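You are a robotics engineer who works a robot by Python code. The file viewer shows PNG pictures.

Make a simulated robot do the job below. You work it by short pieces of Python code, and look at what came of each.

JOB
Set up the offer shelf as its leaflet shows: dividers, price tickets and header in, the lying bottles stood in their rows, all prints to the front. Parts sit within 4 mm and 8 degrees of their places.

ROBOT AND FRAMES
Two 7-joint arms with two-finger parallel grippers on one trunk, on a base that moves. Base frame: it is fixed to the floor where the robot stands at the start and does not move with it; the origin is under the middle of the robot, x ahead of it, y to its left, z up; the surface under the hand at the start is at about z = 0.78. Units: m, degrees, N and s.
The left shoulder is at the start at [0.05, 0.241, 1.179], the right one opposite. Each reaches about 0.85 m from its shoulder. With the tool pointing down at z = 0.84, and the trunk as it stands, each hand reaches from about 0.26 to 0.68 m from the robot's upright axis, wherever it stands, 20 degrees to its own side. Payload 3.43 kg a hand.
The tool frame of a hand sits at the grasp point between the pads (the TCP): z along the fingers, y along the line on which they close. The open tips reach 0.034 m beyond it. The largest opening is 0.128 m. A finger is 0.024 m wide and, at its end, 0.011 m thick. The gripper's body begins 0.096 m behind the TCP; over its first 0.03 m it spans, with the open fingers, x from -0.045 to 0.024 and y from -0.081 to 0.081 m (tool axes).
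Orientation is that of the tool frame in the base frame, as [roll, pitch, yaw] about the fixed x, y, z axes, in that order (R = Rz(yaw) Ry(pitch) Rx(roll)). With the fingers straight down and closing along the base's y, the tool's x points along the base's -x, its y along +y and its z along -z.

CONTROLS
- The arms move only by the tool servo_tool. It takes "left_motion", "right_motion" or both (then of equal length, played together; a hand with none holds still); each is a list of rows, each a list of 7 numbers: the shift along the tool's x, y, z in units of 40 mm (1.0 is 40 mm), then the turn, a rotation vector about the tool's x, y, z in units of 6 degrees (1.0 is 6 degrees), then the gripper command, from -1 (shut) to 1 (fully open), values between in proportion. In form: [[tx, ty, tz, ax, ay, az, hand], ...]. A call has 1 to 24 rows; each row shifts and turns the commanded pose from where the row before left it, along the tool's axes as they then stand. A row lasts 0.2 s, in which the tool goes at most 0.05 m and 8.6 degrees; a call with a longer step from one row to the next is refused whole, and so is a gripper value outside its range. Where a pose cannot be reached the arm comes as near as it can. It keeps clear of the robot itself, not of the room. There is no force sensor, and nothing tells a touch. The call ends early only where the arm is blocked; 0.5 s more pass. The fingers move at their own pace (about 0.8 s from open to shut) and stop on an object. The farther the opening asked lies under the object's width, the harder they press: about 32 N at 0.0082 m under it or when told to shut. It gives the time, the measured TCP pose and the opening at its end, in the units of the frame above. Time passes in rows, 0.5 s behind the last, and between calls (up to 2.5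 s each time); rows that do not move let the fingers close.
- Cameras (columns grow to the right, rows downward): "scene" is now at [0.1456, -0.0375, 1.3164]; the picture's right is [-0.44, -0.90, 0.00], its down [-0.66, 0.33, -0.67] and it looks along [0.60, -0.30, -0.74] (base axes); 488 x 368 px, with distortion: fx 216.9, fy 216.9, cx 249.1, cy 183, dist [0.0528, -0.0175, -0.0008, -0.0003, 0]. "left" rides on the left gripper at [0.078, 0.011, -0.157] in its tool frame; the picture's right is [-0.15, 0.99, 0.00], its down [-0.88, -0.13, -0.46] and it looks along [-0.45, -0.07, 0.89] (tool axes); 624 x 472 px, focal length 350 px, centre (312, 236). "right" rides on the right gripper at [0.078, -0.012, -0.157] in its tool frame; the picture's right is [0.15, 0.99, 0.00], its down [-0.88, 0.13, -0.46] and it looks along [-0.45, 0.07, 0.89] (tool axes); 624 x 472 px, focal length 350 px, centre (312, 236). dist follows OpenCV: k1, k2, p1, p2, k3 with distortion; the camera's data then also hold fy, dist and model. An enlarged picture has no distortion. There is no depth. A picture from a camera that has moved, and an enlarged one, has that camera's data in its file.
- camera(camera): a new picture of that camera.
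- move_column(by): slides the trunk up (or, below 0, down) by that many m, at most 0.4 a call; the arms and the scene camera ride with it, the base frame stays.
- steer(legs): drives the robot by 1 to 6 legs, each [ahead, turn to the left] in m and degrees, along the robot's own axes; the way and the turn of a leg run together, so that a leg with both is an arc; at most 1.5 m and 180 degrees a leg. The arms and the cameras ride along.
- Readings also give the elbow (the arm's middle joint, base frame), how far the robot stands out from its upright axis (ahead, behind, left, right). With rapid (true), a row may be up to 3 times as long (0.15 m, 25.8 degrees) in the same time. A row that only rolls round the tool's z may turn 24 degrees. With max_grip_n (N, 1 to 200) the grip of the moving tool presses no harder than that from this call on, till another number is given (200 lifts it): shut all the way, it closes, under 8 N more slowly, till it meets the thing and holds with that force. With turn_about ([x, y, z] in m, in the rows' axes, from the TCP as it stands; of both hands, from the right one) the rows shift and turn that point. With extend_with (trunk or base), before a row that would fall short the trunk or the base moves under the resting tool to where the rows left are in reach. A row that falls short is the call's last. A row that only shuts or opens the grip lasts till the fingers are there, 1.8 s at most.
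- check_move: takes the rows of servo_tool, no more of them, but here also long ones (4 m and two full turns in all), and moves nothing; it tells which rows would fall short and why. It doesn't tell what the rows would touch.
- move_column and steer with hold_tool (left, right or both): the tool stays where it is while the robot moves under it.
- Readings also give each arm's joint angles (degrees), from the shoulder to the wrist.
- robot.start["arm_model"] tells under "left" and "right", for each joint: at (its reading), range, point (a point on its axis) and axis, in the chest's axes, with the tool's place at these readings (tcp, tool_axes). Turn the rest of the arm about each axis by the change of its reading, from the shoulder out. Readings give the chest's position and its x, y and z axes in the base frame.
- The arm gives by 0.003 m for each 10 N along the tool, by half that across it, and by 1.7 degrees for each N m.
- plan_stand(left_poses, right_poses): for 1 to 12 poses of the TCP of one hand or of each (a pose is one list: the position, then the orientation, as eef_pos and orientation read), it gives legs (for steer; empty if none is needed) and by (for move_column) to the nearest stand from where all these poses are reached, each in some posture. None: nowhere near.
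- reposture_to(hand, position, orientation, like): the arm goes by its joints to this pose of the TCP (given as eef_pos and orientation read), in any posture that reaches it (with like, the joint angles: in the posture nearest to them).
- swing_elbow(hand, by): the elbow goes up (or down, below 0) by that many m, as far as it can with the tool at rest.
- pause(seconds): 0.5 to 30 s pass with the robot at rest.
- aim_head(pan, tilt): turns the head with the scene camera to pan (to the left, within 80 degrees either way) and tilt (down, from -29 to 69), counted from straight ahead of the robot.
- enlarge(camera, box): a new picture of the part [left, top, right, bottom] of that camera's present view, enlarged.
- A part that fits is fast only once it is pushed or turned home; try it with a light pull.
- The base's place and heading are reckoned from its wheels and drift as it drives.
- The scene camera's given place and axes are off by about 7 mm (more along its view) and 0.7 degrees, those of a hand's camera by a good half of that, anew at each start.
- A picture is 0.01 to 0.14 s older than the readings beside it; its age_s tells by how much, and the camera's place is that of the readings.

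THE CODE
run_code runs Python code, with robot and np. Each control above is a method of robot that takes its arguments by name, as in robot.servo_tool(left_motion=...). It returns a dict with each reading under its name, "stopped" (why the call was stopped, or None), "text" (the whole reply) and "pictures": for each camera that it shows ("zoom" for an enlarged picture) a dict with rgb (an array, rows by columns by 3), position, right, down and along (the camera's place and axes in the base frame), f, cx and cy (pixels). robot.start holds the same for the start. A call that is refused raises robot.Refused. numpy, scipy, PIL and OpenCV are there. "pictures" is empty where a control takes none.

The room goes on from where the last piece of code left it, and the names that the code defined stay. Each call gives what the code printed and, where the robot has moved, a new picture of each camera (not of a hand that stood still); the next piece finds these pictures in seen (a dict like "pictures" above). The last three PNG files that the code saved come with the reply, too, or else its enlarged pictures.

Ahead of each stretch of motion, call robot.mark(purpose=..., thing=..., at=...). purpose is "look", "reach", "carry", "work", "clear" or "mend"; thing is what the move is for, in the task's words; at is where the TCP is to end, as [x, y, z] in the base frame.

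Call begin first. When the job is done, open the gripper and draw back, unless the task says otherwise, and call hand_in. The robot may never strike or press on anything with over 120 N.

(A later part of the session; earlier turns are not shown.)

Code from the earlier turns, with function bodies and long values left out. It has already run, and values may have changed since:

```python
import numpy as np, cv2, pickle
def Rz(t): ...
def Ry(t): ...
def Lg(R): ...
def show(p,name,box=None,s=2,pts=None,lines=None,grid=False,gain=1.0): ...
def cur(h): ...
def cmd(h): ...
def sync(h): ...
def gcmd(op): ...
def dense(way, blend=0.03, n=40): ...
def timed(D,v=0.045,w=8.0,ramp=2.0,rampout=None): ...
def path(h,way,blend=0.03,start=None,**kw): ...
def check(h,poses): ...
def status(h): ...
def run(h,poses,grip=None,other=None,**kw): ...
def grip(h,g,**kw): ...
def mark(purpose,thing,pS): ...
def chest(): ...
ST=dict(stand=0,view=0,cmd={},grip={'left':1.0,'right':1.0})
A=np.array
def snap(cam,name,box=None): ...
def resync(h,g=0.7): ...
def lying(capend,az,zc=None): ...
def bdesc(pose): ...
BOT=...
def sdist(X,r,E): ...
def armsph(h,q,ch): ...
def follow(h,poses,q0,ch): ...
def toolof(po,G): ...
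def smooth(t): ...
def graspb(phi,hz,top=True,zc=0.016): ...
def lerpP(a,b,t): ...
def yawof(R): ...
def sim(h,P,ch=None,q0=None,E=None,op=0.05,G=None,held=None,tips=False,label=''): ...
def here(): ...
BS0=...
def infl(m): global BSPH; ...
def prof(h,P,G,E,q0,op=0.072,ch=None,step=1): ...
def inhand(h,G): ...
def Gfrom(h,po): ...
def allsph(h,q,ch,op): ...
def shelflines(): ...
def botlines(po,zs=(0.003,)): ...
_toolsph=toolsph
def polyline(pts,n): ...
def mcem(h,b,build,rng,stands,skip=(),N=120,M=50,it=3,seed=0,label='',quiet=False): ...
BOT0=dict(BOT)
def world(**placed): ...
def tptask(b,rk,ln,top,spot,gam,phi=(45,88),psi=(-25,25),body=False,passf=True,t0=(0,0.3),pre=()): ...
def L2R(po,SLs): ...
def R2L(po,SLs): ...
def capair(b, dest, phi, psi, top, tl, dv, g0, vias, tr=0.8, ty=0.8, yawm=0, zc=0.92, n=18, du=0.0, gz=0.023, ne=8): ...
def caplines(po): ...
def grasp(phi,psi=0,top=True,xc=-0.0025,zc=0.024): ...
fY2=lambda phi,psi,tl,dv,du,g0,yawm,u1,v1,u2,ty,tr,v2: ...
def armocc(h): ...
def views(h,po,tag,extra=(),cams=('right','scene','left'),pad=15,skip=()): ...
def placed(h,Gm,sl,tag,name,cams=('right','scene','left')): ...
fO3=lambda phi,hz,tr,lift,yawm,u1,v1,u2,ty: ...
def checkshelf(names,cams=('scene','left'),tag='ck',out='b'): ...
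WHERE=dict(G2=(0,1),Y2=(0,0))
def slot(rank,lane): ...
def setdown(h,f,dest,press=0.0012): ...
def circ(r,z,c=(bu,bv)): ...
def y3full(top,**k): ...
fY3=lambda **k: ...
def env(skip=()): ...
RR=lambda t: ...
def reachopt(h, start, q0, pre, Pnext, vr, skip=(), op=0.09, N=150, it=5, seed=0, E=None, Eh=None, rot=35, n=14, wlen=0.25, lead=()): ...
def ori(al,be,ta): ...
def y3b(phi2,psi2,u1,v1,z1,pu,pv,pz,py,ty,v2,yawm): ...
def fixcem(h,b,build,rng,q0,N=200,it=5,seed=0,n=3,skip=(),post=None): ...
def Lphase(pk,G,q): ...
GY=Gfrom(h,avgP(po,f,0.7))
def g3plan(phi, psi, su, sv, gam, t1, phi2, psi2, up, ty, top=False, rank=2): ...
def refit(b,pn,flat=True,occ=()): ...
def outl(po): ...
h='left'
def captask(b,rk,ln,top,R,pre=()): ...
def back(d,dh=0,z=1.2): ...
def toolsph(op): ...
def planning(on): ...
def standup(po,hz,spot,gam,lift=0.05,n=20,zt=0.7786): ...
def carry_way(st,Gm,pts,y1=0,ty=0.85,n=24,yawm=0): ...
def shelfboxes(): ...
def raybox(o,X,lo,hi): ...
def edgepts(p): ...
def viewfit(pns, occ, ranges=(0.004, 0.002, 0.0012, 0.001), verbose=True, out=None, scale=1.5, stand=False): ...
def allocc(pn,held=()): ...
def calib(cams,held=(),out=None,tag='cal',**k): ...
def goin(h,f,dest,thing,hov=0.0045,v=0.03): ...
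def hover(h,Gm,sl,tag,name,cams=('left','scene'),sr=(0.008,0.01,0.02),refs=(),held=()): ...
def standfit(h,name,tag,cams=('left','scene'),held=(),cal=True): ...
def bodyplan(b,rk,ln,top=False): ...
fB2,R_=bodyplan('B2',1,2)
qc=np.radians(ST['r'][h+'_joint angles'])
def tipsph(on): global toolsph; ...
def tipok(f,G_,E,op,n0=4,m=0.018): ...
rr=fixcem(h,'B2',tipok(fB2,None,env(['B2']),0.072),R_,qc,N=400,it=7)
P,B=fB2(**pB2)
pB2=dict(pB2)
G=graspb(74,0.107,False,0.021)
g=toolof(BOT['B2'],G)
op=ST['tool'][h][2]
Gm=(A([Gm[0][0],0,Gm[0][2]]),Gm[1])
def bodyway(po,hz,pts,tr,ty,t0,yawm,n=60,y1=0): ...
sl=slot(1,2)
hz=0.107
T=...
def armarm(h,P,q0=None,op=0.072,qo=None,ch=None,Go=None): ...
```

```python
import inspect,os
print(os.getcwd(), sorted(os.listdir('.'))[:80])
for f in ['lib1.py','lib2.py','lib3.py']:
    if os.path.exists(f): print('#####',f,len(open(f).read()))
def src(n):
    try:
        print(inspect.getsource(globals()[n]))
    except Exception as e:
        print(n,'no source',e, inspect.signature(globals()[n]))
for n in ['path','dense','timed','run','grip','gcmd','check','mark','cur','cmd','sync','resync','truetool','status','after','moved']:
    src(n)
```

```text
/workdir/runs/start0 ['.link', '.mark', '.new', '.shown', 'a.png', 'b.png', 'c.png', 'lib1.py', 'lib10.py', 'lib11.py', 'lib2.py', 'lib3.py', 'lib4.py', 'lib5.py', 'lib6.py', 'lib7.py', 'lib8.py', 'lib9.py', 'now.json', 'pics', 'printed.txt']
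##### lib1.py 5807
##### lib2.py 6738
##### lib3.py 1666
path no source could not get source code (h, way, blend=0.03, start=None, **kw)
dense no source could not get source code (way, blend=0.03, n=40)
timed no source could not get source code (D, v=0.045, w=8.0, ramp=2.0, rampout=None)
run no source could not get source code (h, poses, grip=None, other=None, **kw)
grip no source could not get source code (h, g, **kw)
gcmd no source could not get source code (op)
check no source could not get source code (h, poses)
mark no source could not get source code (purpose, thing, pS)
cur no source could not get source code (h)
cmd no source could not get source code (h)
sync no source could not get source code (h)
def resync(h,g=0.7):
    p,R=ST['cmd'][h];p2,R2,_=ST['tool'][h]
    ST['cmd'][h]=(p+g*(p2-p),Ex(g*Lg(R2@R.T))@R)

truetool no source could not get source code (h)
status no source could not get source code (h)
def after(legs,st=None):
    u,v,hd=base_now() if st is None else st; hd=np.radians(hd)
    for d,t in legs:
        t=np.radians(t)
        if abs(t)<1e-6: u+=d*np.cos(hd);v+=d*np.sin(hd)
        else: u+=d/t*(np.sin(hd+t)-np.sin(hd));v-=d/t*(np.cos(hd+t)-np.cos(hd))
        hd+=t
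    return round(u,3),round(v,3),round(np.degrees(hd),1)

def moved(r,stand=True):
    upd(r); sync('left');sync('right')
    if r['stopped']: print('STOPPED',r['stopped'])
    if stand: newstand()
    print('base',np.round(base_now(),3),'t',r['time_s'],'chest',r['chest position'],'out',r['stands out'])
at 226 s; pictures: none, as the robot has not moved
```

```python
h='left';sl=slot(1,2);print(sl,ST['inhand'],ST['grip'])
planning(False)
Bw=bodyway(BOT['B2'],0.107,[[0.308,0.268,0.95],[0.16,0.28,1.05],[0.083,0.175,1.034],[0.09,-0.01,1.03],[0.097,-0.0425,1.015]],1.0,0.45,0.19,20)
Pw=[toolof(b,Gm) for b in Bw]
st=cmd(h)
Ta=timed(dense([st]+Pw[:12],0,n=3),v=0.035,ramp=2,rampout=0.01);Tb=timed(dense([Pw[11]]+Pw[12:],0,n=3),v=0.045,ramp=0.01,rampout=2.5)
print(len(Ta),len(Tb))
E=env(['B2','Y3']);q0=np.radians(ST['r']['left_joint angles'])
qe=prof(h,Ta+Tb,Gm,E,q0)
print(check(h,Ta+Tb))
print(armarm(h,Ta+Tb,Go=GY))
status('right');print(cur('right'))
snap('scene','s');show('s','a',s=2);snap('left','l');show('l','b',s=1.5);snap('right','r');show('r','c',s=1.5)
```

```text
(array([ 0.1028, -0.0425,  0.8196]), array([[1., 0., 0.],
       [0., 1., 0.],
       [0., 0., 1.]])) ['Y3'] {'left': -1, 'right': -1}
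5 26
0 [0.308 0.256 0.832] hand   8 finger O2     held   8 table  tilt 90 arm  36 jm 28 [85, 50, -119, 52, 98, -75, -37]
1 [0.308 0.257 0.857] hand  15 tip    O2     held  25 O2     tilt 90 arm  37 jm 28 [89, 52, -119, 55, 97, -78, -36]
2 [0.308 0.259 0.891] hand  19 body   panel  held  36 O2     tilt 90 arm  47 jm 27 [94, 54, -120, 59, 96, -82, -36]
3 [0.308 0.26  0.925] hand  20 body   panel  held  62 O2     tilt 90 arm  48 jm 28 [98, 55, -119, 61, 96, -86, -36]
4 [0.308 0.262 0.959] hand  23 body   panel  held  78 panel  tilt 90 arm  51 jm 25 [102, 57, -119, 63, 95, -90, -36]
5 [0.298 0.264 0.977] hand  21 body   panel  held  75 panel  tilt 89 arm  58 jm 22 [105, 58, -118, 64, 97, -93, -28]
6 [0.287 0.265 0.985] hand  20 body   panel  held  72 panel  tilt 88 arm  63 jm 21 [106, 60, -118, 67, 98, -94, -20]
7 [0.279 0.266 0.991] hand  23 body   panel  held  69 panel  tilt 87 arm  70 jm 20 [107, 61, -118, 68, 99, -95, -12]
8 [0.271 0.268 0.996] hand  27 body   panel  held  67 panel  tilt 86 arm  76 jm 19 [109, 63, -117, 70, 101, -96, -4]
9 [0.263 0.269 1.002] hand  33 body   panel  held  66 panel  tilt 86 arm  83 jm 19 [110, 65, -117, 73, 101, -96, 5]
10 [0.256 0.27  1.007] hand  38 body   panel  held  65 panel  tilt 84 arm  90 jm 19 [111, 67, -117, 75, 102, -96, 13]
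11 [0.249 0.271 1.012] hand  44 body   panel  held  66 panel  tilt 83 arm  97 jm 19 [113, 69, -116, 78, 102, -96, 22]
12 [0.242 0.272 1.016] hand  43 finger panel  held  66 panel  tilt 82 arm 104 jm 20 [114, 72, -116, 82, 102, -95, 31]
13 [0.234 0.273 1.021] hand  43 finger panel  held  67 panel  tilt 81 arm 111 jm 20 [116, 74, -116, 85, 101, -95, 40]
14 [0.226 0.274 1.027] hand  42 finger panel  held  66 panel  tilt 79 arm 118 jm 20 [117, 76, -115, 89, 101, -95, 50]
15 [0.217 0.275 1.032] hand  42 finger panel  held  66 panel  tilt 78 arm 125 jm 20 [119, 78, -115, 94, 99, -95, 60]
16 [0.208 0.276 1.038] hand  43 finger panel  held  67 panel  tilt 76 arm 131 jm 20 [121, 80, -115, 98, 97, -95, 70]
17 [0.196 0.277 1.046] hand  45 finger panel  held  67 Y2     tilt 73 arm 139 jm 18 [122, 82, -114, 103, 96, -97, 81]
18 [0.178 0.278 1.057] hand  47 finger panel  held  65 Y2     tilt 69 arm 151 jm 16 [124, 83, -113, 110, 93, -99, 93]
19 [0.151 0.272 1.069] hand  53 finger panel  held  68 Y2     tilt 62 arm 158 jm 13 [126, 81, -112, 119, 90, -102, 106]
20 [0.13  0.245 1.064] hand  50 tip    panel  held  49 Y2     tilt 54 arm 153 jm 13 [124, 73, -114, 125, 86, -102, 119]
21 [0.109 0.219 1.059] hand  38 tip    Y2c    held  40 Y2     tilt 46 arm 169 jm 12 [122, 63, -115, 128, 83, -103, 131]
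22 [0.088 0.194 1.054] hand  27 tip    Y2c    held  34 Y2c    tilt 39 arm 198 jm 11 [119, 52, -116, 130, 80, -104, 141]
23 [0.071 0.17  1.049] hand  36 tip    Y2c    held  33 Y2c    tilt 32 arm 197 jm  8 [116, 41, -117, 129, 78, -107, 148]
24 [0.069 0.141 1.047] hand  39 tip    Y2c    held  33 Y2c    tilt 25 arm 189 jm  6 [114, 33, -119, 126, 74, -109, 149]
25 [0.069 0.111 1.044] hand  42 tip    G2c    held  30 tray   tilt 18 arm 175 jm  5 [112, 25, -121, 123, 69, -110, 150]
26 [0.069 0.076 1.041] hand  42 tip    G2c    held  27 tray   tilt 12 arm 165 jm  4 [110, 18, -124, 117, 64, -111, 149]
27 [0.069 0.032 1.038] hand  45 tip    G2c    held  26 tray   tilt  5 arm 163 jm  4 [108, 10, -127, 108, 60, -111, 147]
28 [ 0.071 -0.011  1.035] hand  40 tip    B3c    held  20 G2     tilt  1 arm 168 jm  5 [105, 3, -128, 97, 57, -110, 143]
29 [ 0.076 -0.035  1.024] hand  37 tip    B3c    held  15 B3     tilt  0 arm 170 jm  7 [102, 0, -130, 89, 56, -108, 141]
30 [ 0.077 -0.042  1.02 ] hand  36 tip    B3s    held  11 tray   tilt  0 arm 171 jm  8 [102, -1, -130, 87, 56, -107, 140]
err 2.2897338548122864e-06
every row is in reach
(0.025, 'wrist', 'bottle', 30)
right t=225.8 S [-0.2234 -0.1454  1.1791] err mm [-0.2  0.   0. ] deg [0. 0. 0.] open 0.0324 q [119.1, 63.8, -101.2, 115.5, 120.0, -51.5, -15.8] elbow [-0.69 -0.17  1.29] chest [0.1582, 0.0227, 1.2182]
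(array([-0.2234, -0.1454,  1.1791]), array([[-0.654 , -0.2263,  0.7218],
       [-0.1475,  0.974 ,  0.1718],
       [-0.742 ,  0.0059, -0.6704]]))
at 226 s; pictures: scene, a.png, b.png, c.png
```

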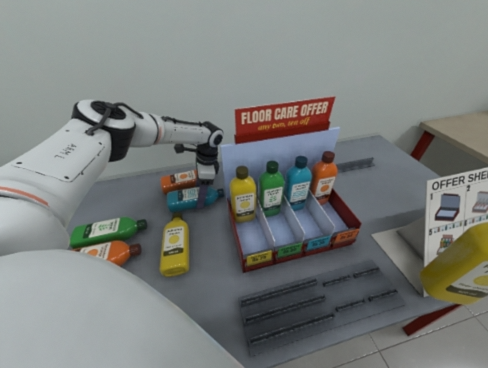

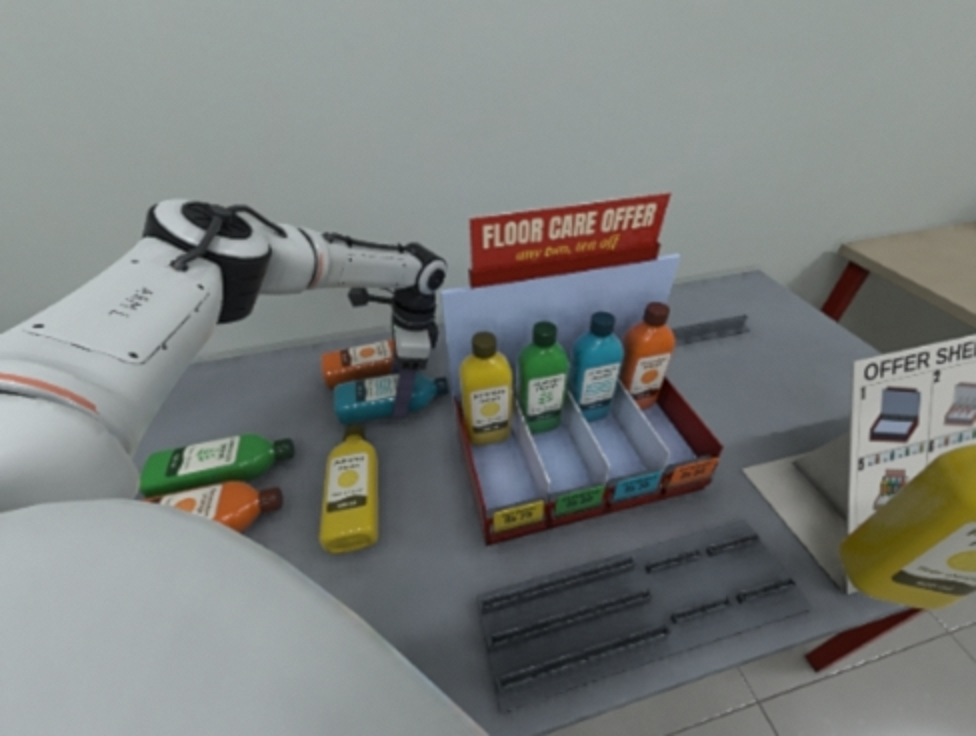

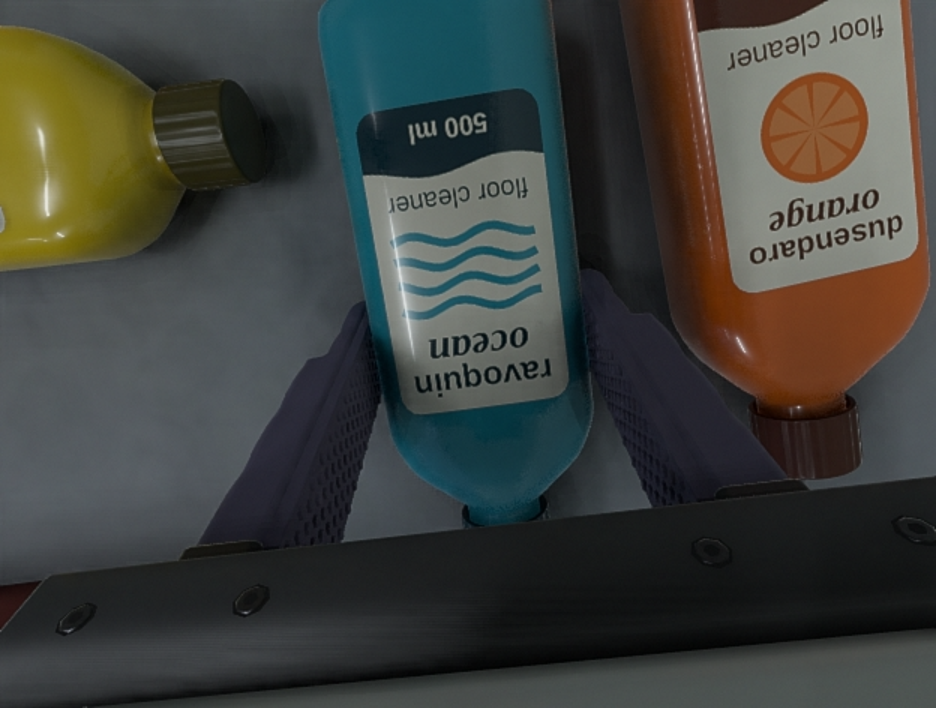

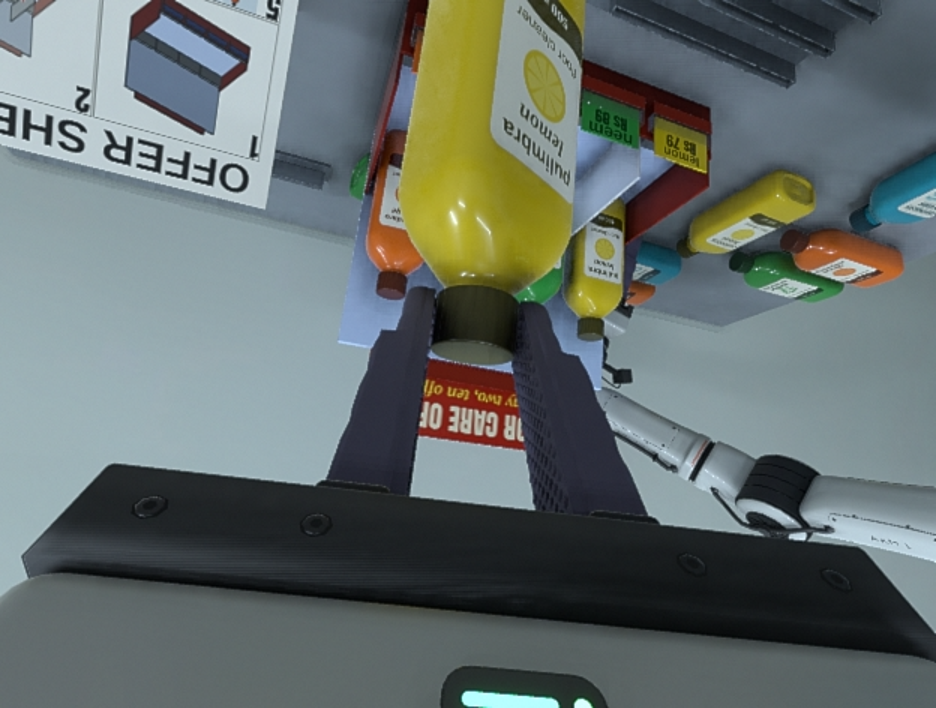

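```python
sync('right')
pr,Rr=cmd('right')
endP=[toolof(sl,Gm)]
retP=[(endP[0][0]-endP[0][1][:,2]*d,endP[0][1]) for d in(0.03,0.06,0.09)]
allP=Ta+Tb+[lerpP(Tb[-1],endP[0],t) for t in(0.33,0.66,1)]+retP
for d in ([0,0,0],[-0.03,-0.06,0.0],[-0.04,-0.07,0.0],[-0.02,-0.08,0.02],[-0.05,-0.05,0.03]):
    Pr=[(pr+A(d)*t,Rr) for t in np.linspace(0,1,5)[1:]]
    qr=sim('right',Pr,E=env(['B2','Y3']),op=0.032,G=GY,label=str(d))
    print('   ',armarm(h,allP,Go=GY,qo=qr))
```

```text
[0, 0, 0] n 4 err 0.0000 q [119, 64, -101, 116, 120, -51, -16] {'arm': (0.3999, ('wrist', 'leaf4', 3)), 'hand': (0.2177, ('finger', 'leaf4', 3)), 'self': (0.1731, 3), 'held': (0.1197, ('leaf2', 0)), 'jm': (28.2943, (4, 0)), 'ext': (0.2525, 0)}
    (-0.0, 'wrist', 'bottle', 35)
[-0.03, -0.06, 0.0] n 4 err 0.0000 q [117, 68, -100, 107, 126, -58, -29] {'arm': (0.4046, ('wrist', 'leaf4', 0)), 'hand': (0.2188, ('finger', 'leaf4', 0)), 'self': (0.1863, 0), 'held': (0.1153, ('leaf2', 1)), 'jm': (30.3588, (4, 0)), 'ext': (0.214, 3)}
    (0.06, 'wrist', 'bottle', 36)
[-0.04, -0.07, 0.0] n 4 err 0.0000 q [116, 69, -100, 105, 127, -60, -32] {'arm': (0.4064, ('wrist', 'leaf4', 0)), 'hand': (0.2201, ('finger', 'leaf4', 0)), 'self': (0.1883, 0), 'held': (0.1171, ('leaf2', 0)), 'jm': (30.5889, (4, 0)), 'ext': (0.2085, 3)}
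    (0.071, 'wrist', 'bottle', 36)
[-0.02, -0.08, 0.02] n 4 err 0.0000 q [117, 64, -99, 100, 128, -61, -32] {'arm': (0.4056, ('wrist', 'leaf4', 0)), 'hand': (0.2186, ('finger', 'leaf4', 0)), 'self': (0.1916, 0), 'held': (0.1089, ('leaf2', 3)), 'jm': (31.9911, (4, 0)), 'ext': (0.1866, 3)}
    (0.078, 'wrist', 'bottle', 36)
[-0.05, -0.05, 0.03] n 4 err 0.0000 q [121, 70, -98, 108, 127, -63, -27] {'arm': (0.4133, ('wrist', 'leaf4', 0)), 'hand': (0.2277, ('finger', 'leaf4', 0)), 'self': (0.183, 0), 'held': (0.1243, ('leaf2', 0)), 'jm': (29.9428, (4, 0)), 'ext': (0.2193, 3)}
    (0.054, 'wrist', 'bottle', 36)
at 226 s; pictures: none, as the robot has not moved
```

```python
Ta=timed(dense([st]+Pw[:14],0,n=3),v=0.04,ramp=2,rampout=1.0);Tb=timed(dense([Pw[13]]+Pw[14:],0,n=3),v=0.047,w=8.4,ramp=1.0,rampout=2.5);print(len(Ta),len(Tb))
Pr=path('right',[(pr+A([-0.03,-0.075,0]),Rr)],v=0.02,ramp=1.5);print(len(Pr))
assert len(Tb)<=24 and len(Pr)<=len(Ta)
ST['inhand']=['Y3','B2']
mark('carry','blue bottle',toolof(sl,Gm)[0])
run(h,Ta,-1,other=('right',Pr,-1));status('right')
BOT['B2']=inhand(h,Gm)
```

```text
6 24
6
left t=227.6 S [0.297  0.2638 0.9764] err mm [-1.7  0.1  0.2] deg [-0.18  0.17  0.1 ] open 0.0699 q [104.8, 58.0, -118.6, 64.7, 96.8, -92.7, -28.3] elbow [0.11 0.43 1.26] chest [0.1589, 0.0225, 1.2197]
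right t=227.6 S [-0.2533 -0.22    1.1807] err mm [0.  0.4 1.6] deg [-0.11  0.18 -0.07] open 0.0324 q [114.5, 67.2, -98.4, 103.1, 126.3, -59.6, -31.7] elbow [-0.7  -0.17  1.27] chest [0.1589, 0.0225, 1.2197]
at 228 s; pictures: scene, right, left
```

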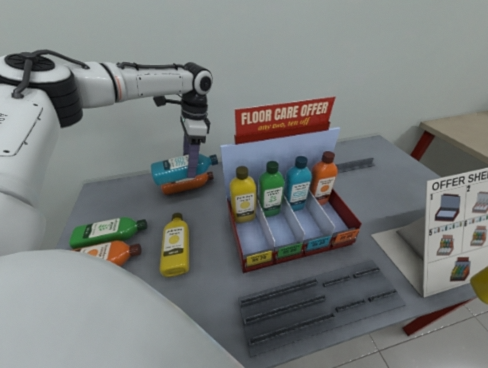

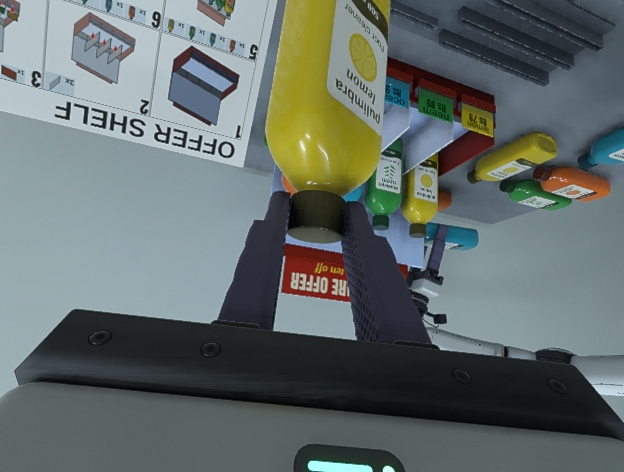

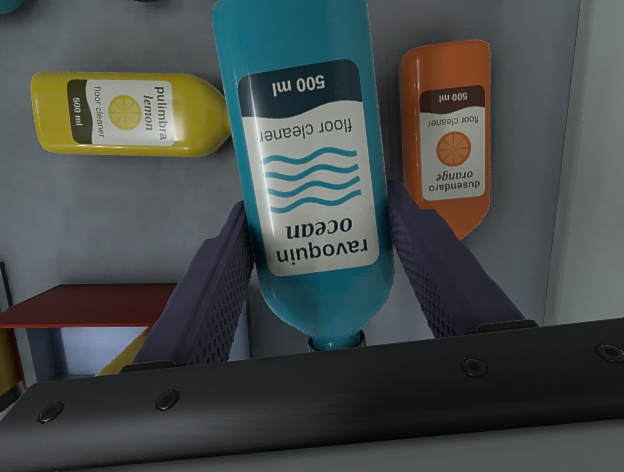

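```python
print(check(h,Tb));sim(h,Tb,E=env(['B2','Y3']),op=0.072,G=Gm);print(armarm(h,Tb,Go=GY))
run(h,Tb,-1)
BOT['B2']=inhand(h,Gm);BOT['Y3']=inhand('right',GY)
f=hover(h,Gm,sl,'b2a','B2',held=[BOT['Y3']])
```

```text
every row is in reach
 n 24 err 0.0000 q [101, -1, -130, 87, 56, -107, 140] {'arm': (0.0603, ('wrist', 'hdr', 0)), 'hand': (0.0204, ('body', 'panel', 0)), 'self': (0.0839, 17), 'held': (0.011, ('tray', 23)), 'jm': (3.6637, (6, 20)), 'ext': (0.0767, 0)}
(0.104, 'wrist', 'bottle', 23)
left t=233.0 S [ 0.0778 -0.0443  1.0195] err mm [ 0.3 -1.8 -0.9] deg [-0.12  0.3   0.21] open 0.0699 q [102.1, -2.0, -131.1, 86.0, 57.3, -106.0, 140.6] elbow [-0.02  0.15  1.27] chest [0.1585, 0.023, 1.2195]
viewfit ['call'] n [30] med 0.35 [ 0.7  0.6 -0.2 -0.6  0.3 -0.5]
viewfit ['cals'] n [143] med 0.11 [ 0.3  0.1 -0.1 -0.4 -0.4  0.5]
  b2al off [-8.6 -1.  86.7] cap [-6.7 -0.7 86.7] n 67
  b2as off [-7.4 -1.  86.5] cap [-6.  -0.6 86.5] n 8
fit n 76 med mm 0.23 d mm [-1.8  0.3 -0.1] deg [ 0.05  0.26 -0.04]
kin off [-6.5 -1.3 86.7] [-0.13  0.32  0.26] 
 bottom [ 0.0941 -0.0434  0.9062] rot(u,v,z) deg [-0.08  0.58  0.22] off mm [-8.7 -0.9 86.6] cap [-6.8 -0.6 86.6] sd [0.9 0.4 0.8]
at 233 s; pictures: scene, left, a.png
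```

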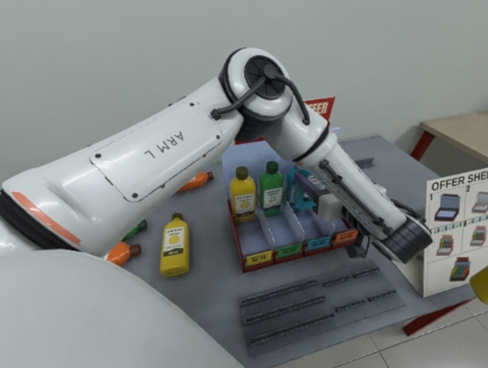

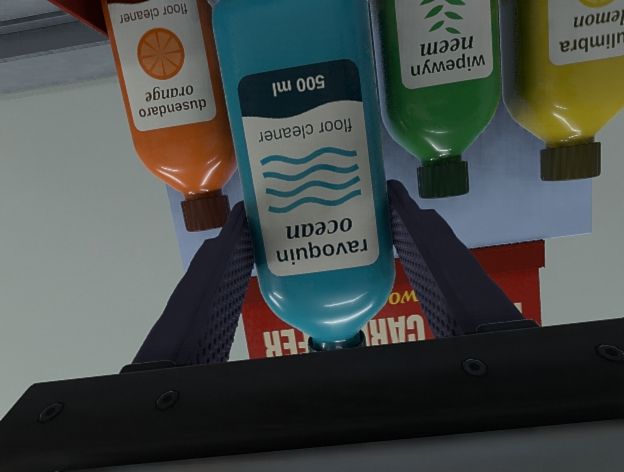

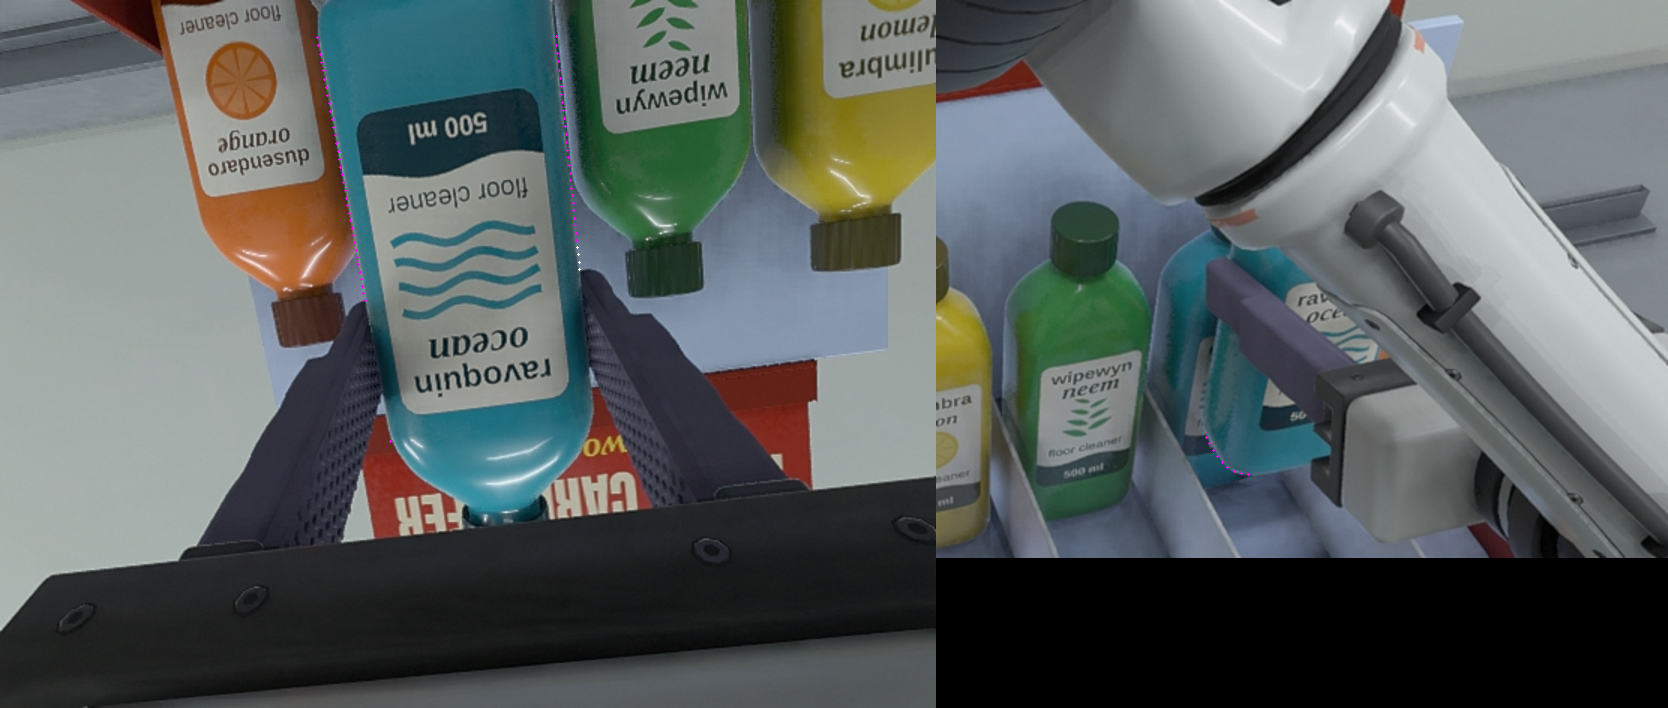

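```python
snap('right','r');show('r','b',s=1.5,gain=1.3,lines=botlines(inhand(h,Gm))+shelflines()[:3])
f=hover(h,Gm,sl,'b2a','B2',cams=('left','scene','right'),held=[BOT['Y3']])
```

```text
viewfit ['call'] n [30] med 0.34 [ 0.7  0.6 -0.2 -0.6  0.3 -0.5]
viewfit ['cals'] n [143] med 0.09 [ 0.3  0.1 -0.1 -0.5 -0.4  0.6]
viewfit ['calr'] n [61] med 0.06 [ 0.9 -0.2  0.1  1.   2.5 -1. ]
  b2al off [-8.7 -0.9 86.7] cap [-6.7 -0.6 86.7] n 67
  b2as off [-7.4 -1.  86.5] cap [-6.  -0.6 86.5] n 8
  b2ar off [-6.7 -1.  86.7] cap [-5.5 -0.6 86.7] n 5
fit n 81 med mm 0.26 d mm [-1.3  0.2 -0.2] deg [ 0.04  0.2  -0.06]
kin off [-6.5 -1.3 86.7] [-0.14  0.32  0.26] 
 bottom [ 0.0946 -0.0436  0.9061] rot(u,v,z) deg [-0.1   0.52  0.19] off mm [-8.2 -1.1 86.5] cap [-6.4 -0.7 86.5] sd [0.9 0.3 0.8]
at 233 s; pictures: b.png, a.png
```

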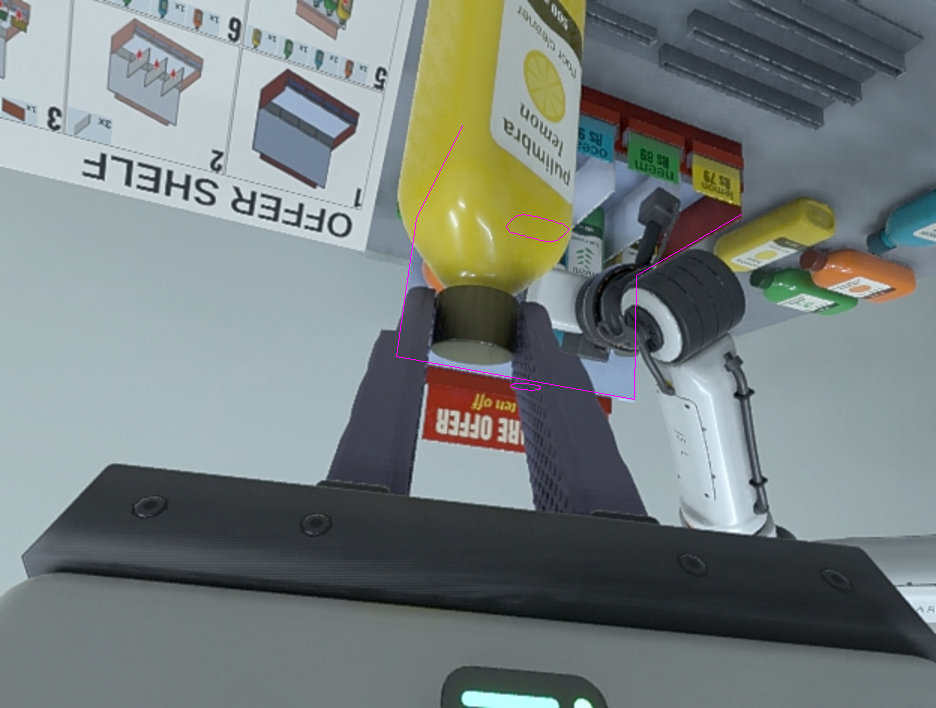

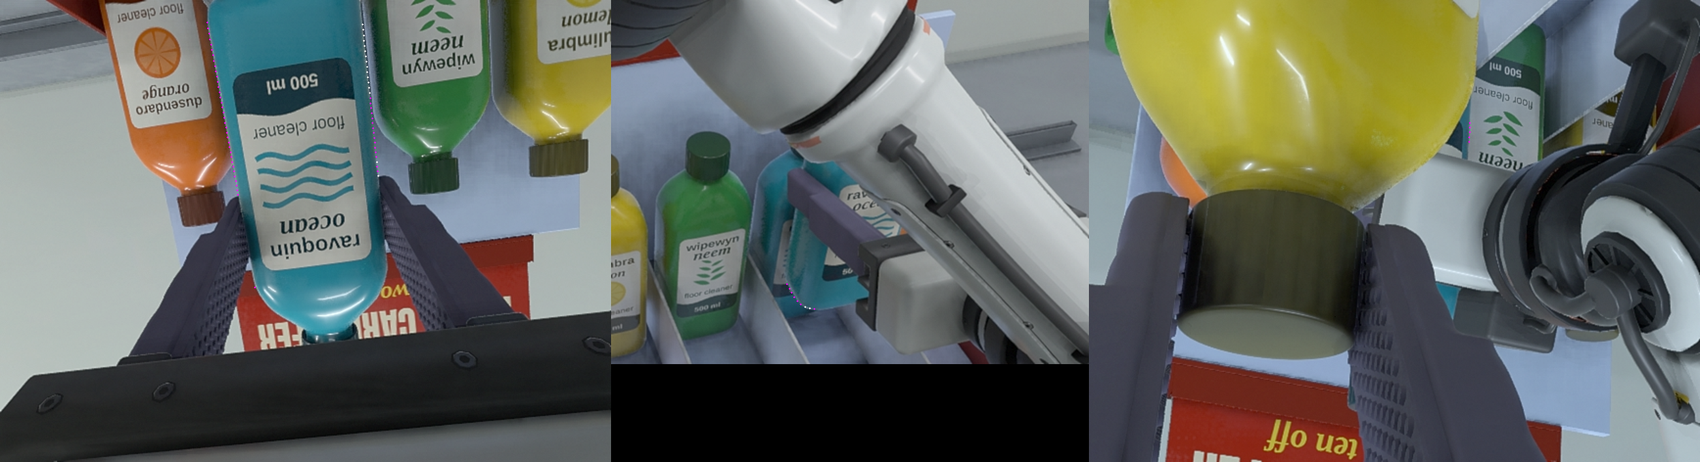

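```python
po=inhand(h,Gm);fm=lerpP(po,f,0.5);Gm=Gfrom(h,fm)
Pd=[lerpP(cmd(h),toolof(sl,Gm),t) for t in np.linspace(0,1,5)]
prof(h,Pd,None,env(['B2','Y3']),np.radians(ST['r']['left_joint angles']))
goin(h,fm,sl,'blue bottle')
f=hover(h,Gm,sl,'b2b','B2',held=[BOT['Y3']])
```

```text
0 [ 0.077 -0.042  1.02 ] hand  36 tip    B3s    arm 174 jm  9 [102, -2, -131, 87, 57, -106, 141]
1 [ 0.079 -0.043  0.998] hand  26 tip    B3     arm 168 jm 10 [99, -3, -133, 84, 56, -105, 142]
2 [ 0.081 -0.043  0.976] hand  19 tip    B3     arm 151 jm 11 [97, -4, -134, 82, 55, -104, 143]
3 [ 0.082 -0.043  0.954] hand  17 tip    B3     arm 135 jm 12 [94, -4, -135, 79, 54, -103, 144]
4 [ 0.084 -0.043  0.932] hand  16 tip    B3     arm 121 jm 10 [90, -5, -137, 76, 53, -102, 144]
err 1.8430899345241744e-07
left t=234.4 S [ 0.0847 -0.0417  0.9381] err mm [0.3 1.5 0.8] deg [ 0.19 -0.38  0.18] open 0.0699 q [91.0, -4.7, -136.1, 77.1, 52.3, -102.8, 143.8] elbow [-0.03  0.14  1.21] chest [0.1581, 0.0236, 1.219]
viewfit ['call'] n [15] med 0.61 [ 1.   0.2  0.3 -0.3  0.1  0.8]
viewfit ['cals'] n [131] med 0.11 [ 0.2  0.   0.  -0.5 -0.5 -0. ]
  b2bl off [1.  1.6 5.1] cap [-0.3  0.8  5.1] n 11
  b2bs n/a
fit n 11 med mm 0.22 d mm [-0.5  0.   0. ] deg [-0.02  0.02 -0.02]
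kin off [1.5 1.6 5.1] [ 0.25 -0.39  0.14] 
 bottom [ 0.1038 -0.0409  0.8247] rot(u,v,z) deg [ 0.23 -0.37  0.12] off mm [1.  1.6 5.1] cap [-0.3  0.8  5.1] sd [1.5 0.5 1. ]
at 234 s; pictures: scene, left, a.png
```

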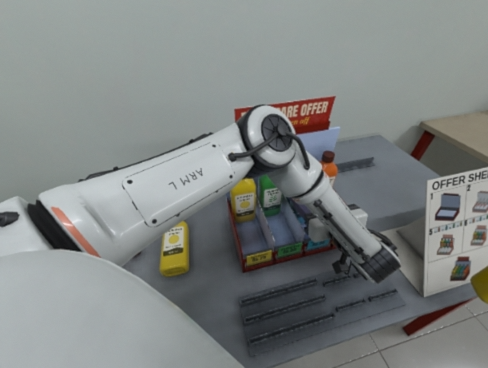

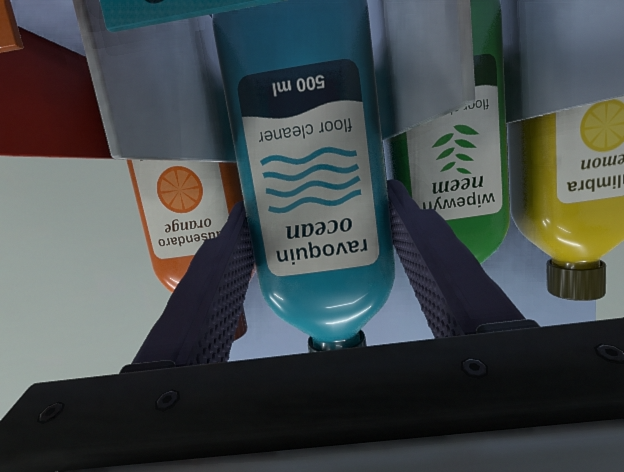

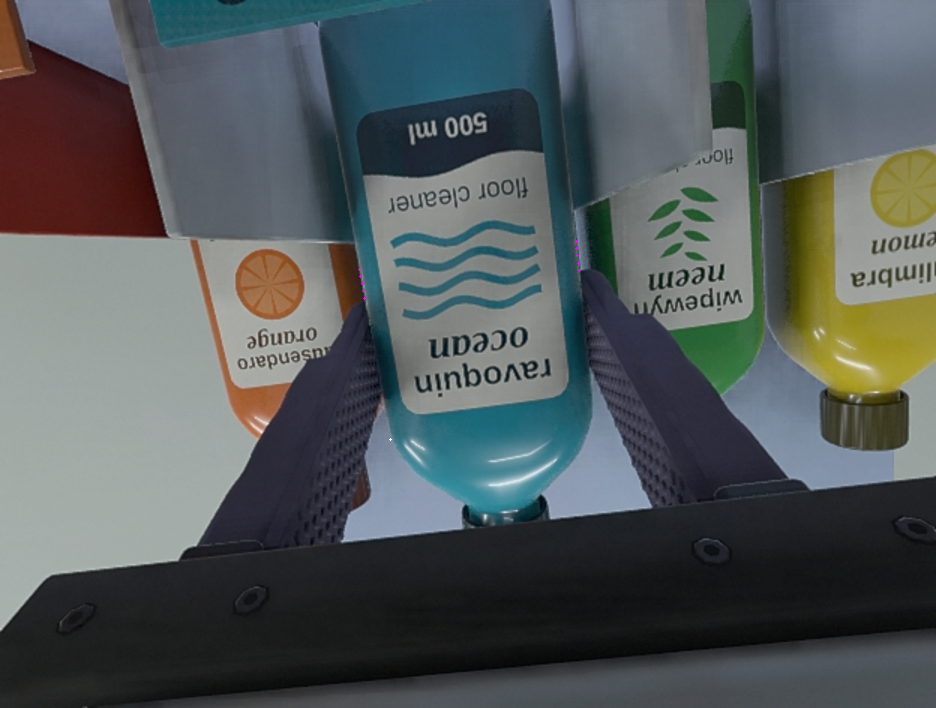

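```python
setdown(h,f,sl)
po=inhand(h,Gm);print('kin',((po[0]-sl[0])*1000).round(1),np.degrees(Lg(po[1])).round(2))
snap('left','l2');show('l2','a',s=1.5,gain=1.3)
```

```text
left t=235.2 S [ 0.0851 -0.0434  0.9336] err mm [ 0.7 -0.5  1.6] deg [-0.07  0.03 -0.14] open 0.0699 q [90.4, -4.7, -136.1, 76.7, 51.8, -102.3, 144.1] elbow [-0.03  0.14  1.2 ] chest [0.1582, 0.0238, 1.2191]
kin [ 1.2 -1.   1.5] [-0.1   0.   -0.12]
at 235 s; pictures: scene, left, a.png
```

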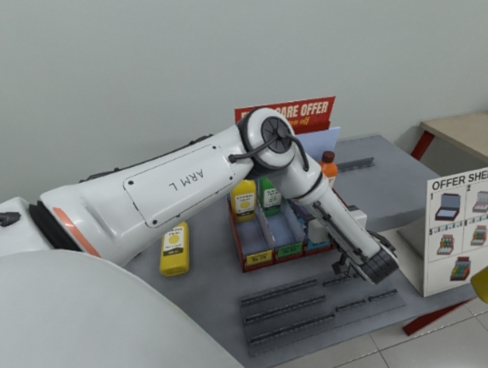

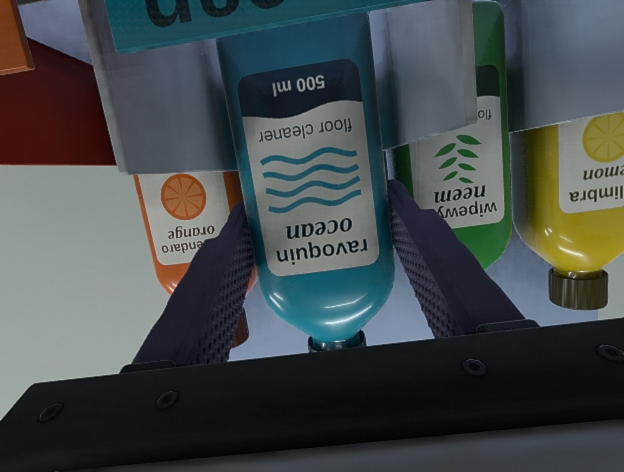

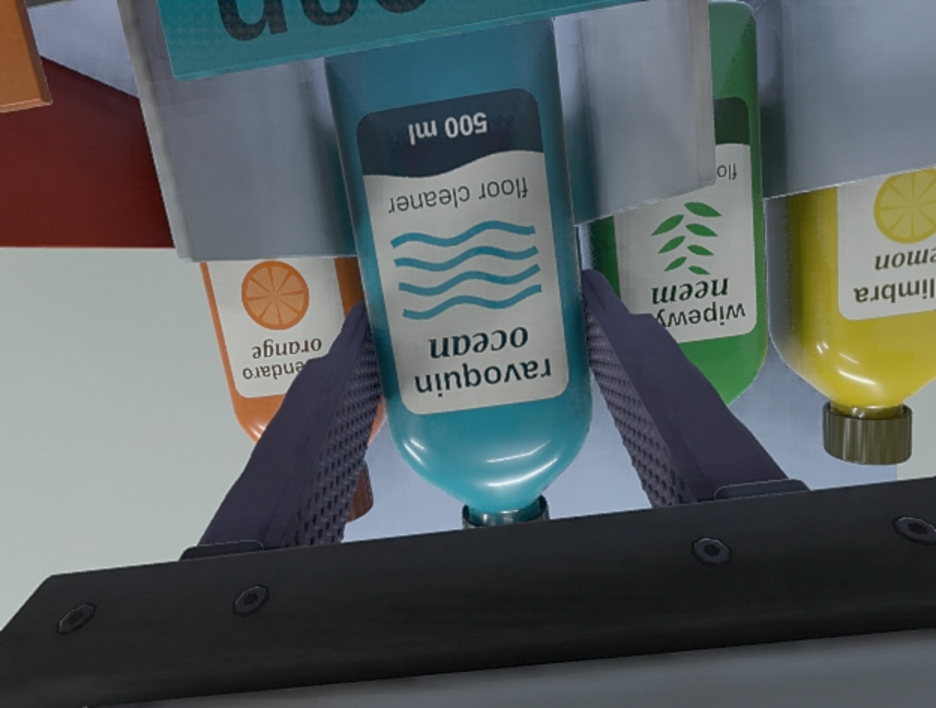

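```python
mark('clear','blue bottle',cur(h)[0]-cur(h)[1][:,2]*0.05)
grip(h,gcmd(0.09))
WHERE['B2']=(1,2);BOT0['B2']=slot(1,2);ST['inhand']=['Y3'];BOT0['Y3']=slot(1,0);WHERE['Y3']=(1,0)
world()
planning(True)
fO,RO=tptask('O2',1,3,False,((0.26,0.42),(0.27,0.45)),(10,90),phi=(75,90),psi=(5,26),pre=[(0.2,0.28)])
rO=mcem(h,'O2',fO,RO,here(),N=160,M=80,it=4)
planning(False)
snap('left','l2');show('l2','a',s=1.5,gain=1.3)
```

```text
left t=235.9 S [ 0.0853 -0.0438  0.9337] err mm [ 1.  -1.   1.7] deg [-0.04  0.03 -0.14] open 0.0902 q [90.3, -4.7, -136.1, 76.5, 51.8, -102.2, 144.0] elbow [-0.03  0.14  1.21] chest [0.1579, 0.0241, 1.2191]
O2 0.95 6s 
      0 [0.8 1.2 2.2 1.  1.1] {'phi': 89.224, 'su': 0.318, 'sv': 0.445, 'gam': 10.0, 'phi2': 14.449, 'psi2': -43.646, 'up': 0.096, 'ty': 0.704, 'psi': 20.483, 't0': 0.174} [99, 49, -133, 55, 97, -54, -28] [100, 16, -103, 58, 93, -77, 50]
at 236 s; pictures: scene, left, a.png
```

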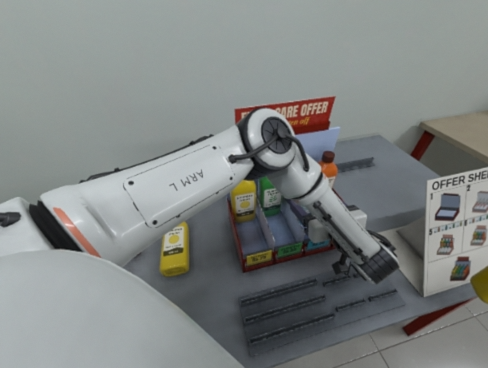

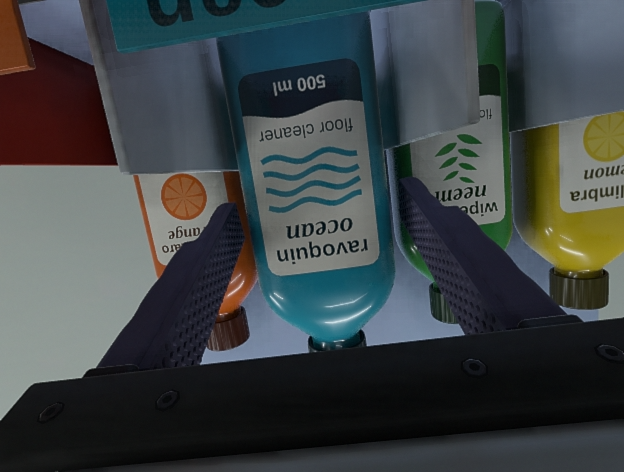

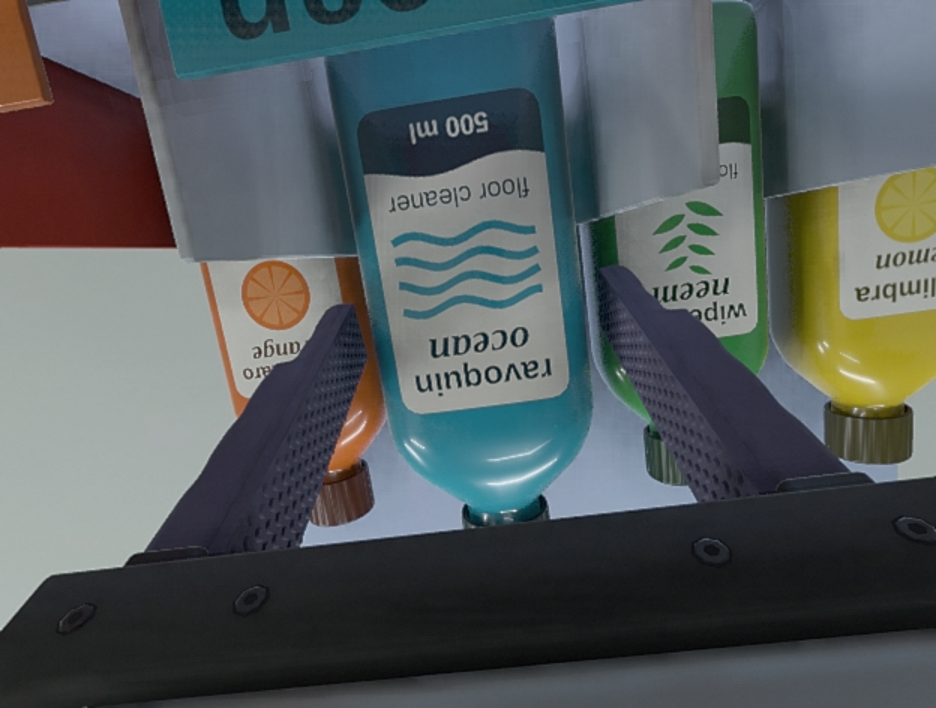

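```python
planning(True)
fO,RO=tptask('O2',1,3,False,((0.28,0.40),(0.28,0.38)),(30,90),phi=(78,90),psi=(10,26),pre=[(0.2,0.28)])
res=[]
for sd in range(4):
    rO=mcem(h,'O2',fO,RO,here(),N=160,M=90,it=5,seed=sd);res+=rO[0][:1]
planning(False)
print({k:bdesc(v) for k,v in BOT.items() if k not in WHERE})
```

```text
O2 1.01 6s 
      0 [0.9 0.9 1.6 1.  1.1] {'phi': 87.364, 'su': 0.368, 'sv': 0.347, 'gam': 80.03, 'phi2': 12.623, 'psi2': -22.605, 'up': 0.112, 'ty': 0.651, 'psi': 23.615, 't0': 0.177} [96, 51, -128, 58, 87, -56, -21] [99, 10, -101, 49, 91, -84, 67]
O2 1.08 7s 
      0 [1.  1.1 2.2 1.  1.1] {'phi': 88.529, 'su': 0.384, 'sv': 0.303, 'gam': 74.326, 'phi2': 12.06, 'psi2': -37.857, 'up': 0.099, 'ty': 0.903, 'psi': 21.397, 't0': 0.087} [92, 52, -118, 56, 85, -59, -25] [95, 13, -92, 52, 85, -85, 52]
O2 1.09 7s 
      0 [1.  1.  2.  1.  1.1] {'phi': 87.802, 'su': 0.353, 'sv': 0.306, 'gam': 72.007, 'phi2': 11.988, 'psi2': -22.766, 'up': 0.089, 'ty': 0.691, 'psi': 22.297, 't0': 0.075} [99, 49, -134, 57, 94, -54, -23] [101, 9, -106, 48, 97, -82, 66]
O2 1.02 7s 
      0 [0.9 1.  1.7 1.  1.1] {'phi': 87.555, 'su': 0.349, 'sv': 0.38, 'gam': 84.524, 'phi2': 14.503, 'psi2': -21.74, 'up': 0.098, 'ty': 0.538, 'psi': 22.059, 't0': 0.185} [96, 50, -127, 56, 90, -57, -24] [98, 11, -99, 52, 87, -84, 70]
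{'B1': 'bottom [-0.1336  0.4673  0.8039] capend [0.0623 0.4832 0.8039] az 4.6 elev -0.00', 'Y1': 'bottom [0.0418 0.3494 0.8039] capend [0.2381 0.3395 0.8039] az -2.9 elev 0.00', 'O1': 'bottom [0.1432 0.6445 0.8039] capend [0.1407 0.448  0.8039] az -90.7 elev -0.00', 'G1': 'bottom [0.2299 0.6348 0.8039] capend [0.231  0.4383 0.8039] az -89.7 elev -0.00', 'O2': 'bottom [0.4059 0.3918 0.8039] capend [0.4183 0.1957 0.8039] az -86.4 elev -0.00', 'G3': 'bottom [ 0.2757 -0.1823  0.8036] capend [0.3285 0.007  0.8036] az 74.4 elev 0.00'}
at 236 s; pictures: none, as the robot has not moved
```

```python
pO=res[1][2];PO,BO=fO(**pO)
G1_=grasp(pO['phi'],pO['psi'],False);gO=toolof(BOT['O2'],G1_)
preO=(gO[0]-gO[1][:,2]*0.04+[0,0,0.03],gO[1]);print(gO,preO[0])
sync(h);c0=cmd(h);ret=(c0[0]-c0[1][:,2]*0.065+[0,0,0.01],c0[1])
q0=np.radians(ST['r']['left_joint angles']);qs,em=follow(h,[lerpP(c0,ret,t) for t in(0.5,1)],q0,chest());print(np.degrees(qs[-1]).round(0),ret[0])
BOT['Y3']=inhand('right',GY)
ws=[]
for sd in range(3):
    ws.append(reachopt(h,ret,qs[-1],preO,[gO]+PO[2:14],[((-0.05,0.08),(0.05,0.25),(0.98,1.12)),((0.15,0.36),(0.24,0.36),(0.95,1.1))],skip=['O2','Y3'],op=0.075,seed=sd,Eh=env(['Y3']),it=6))
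```

```text
(array([0.4091, 0.2027, 0.8262]), array([[-0.0725,  0.9292,  0.3624],
       [ 0.9971,  0.0588,  0.0487],
       [ 0.0239,  0.3648, -0.9308]])) [0.3946 0.2008 0.8934]
[  93.   -9. -131.   81.   56. -110.  146.] [ 0.0229 -0.0437  0.9618]
reach 0.71 [0.8 1.  1.6 1.  0.8] rows 17 [ 104.   73. -111.   61.  100.  -74.  -13.] [[0.04, 0.15, 1.07, 0.51, 2.8, 8.5, 23.64], [0.25, 0.33, 1.01, 0.93, -17.09, -4.65, 21.68]]
reach 0.73 [0.8 1.1 1.6 1.  1.2] rows 17 [  99.   74. -103.   61.   97.  -76.  -12.] [[0.03, 0.06, 1.12, 0.28, -18.15, 22.21, 13.35], [0.25, 0.3, 1.05, 0.37, 8.44, 35.0, -30.96]]
reach 0.72 [0.8 1.1 1.4 1.  1.1] rows 16 [  98.   74. -101.   61.   96.  -76.  -12.] [[0.0, 0.14, 1.04, 0.3, 6.95, 23.82, 16.38], [0.25, 0.31, 0.96, 0.85, -1.36, 16.27, 7.05]]
at 236 s; pictures: none, as the robot has not moved
```

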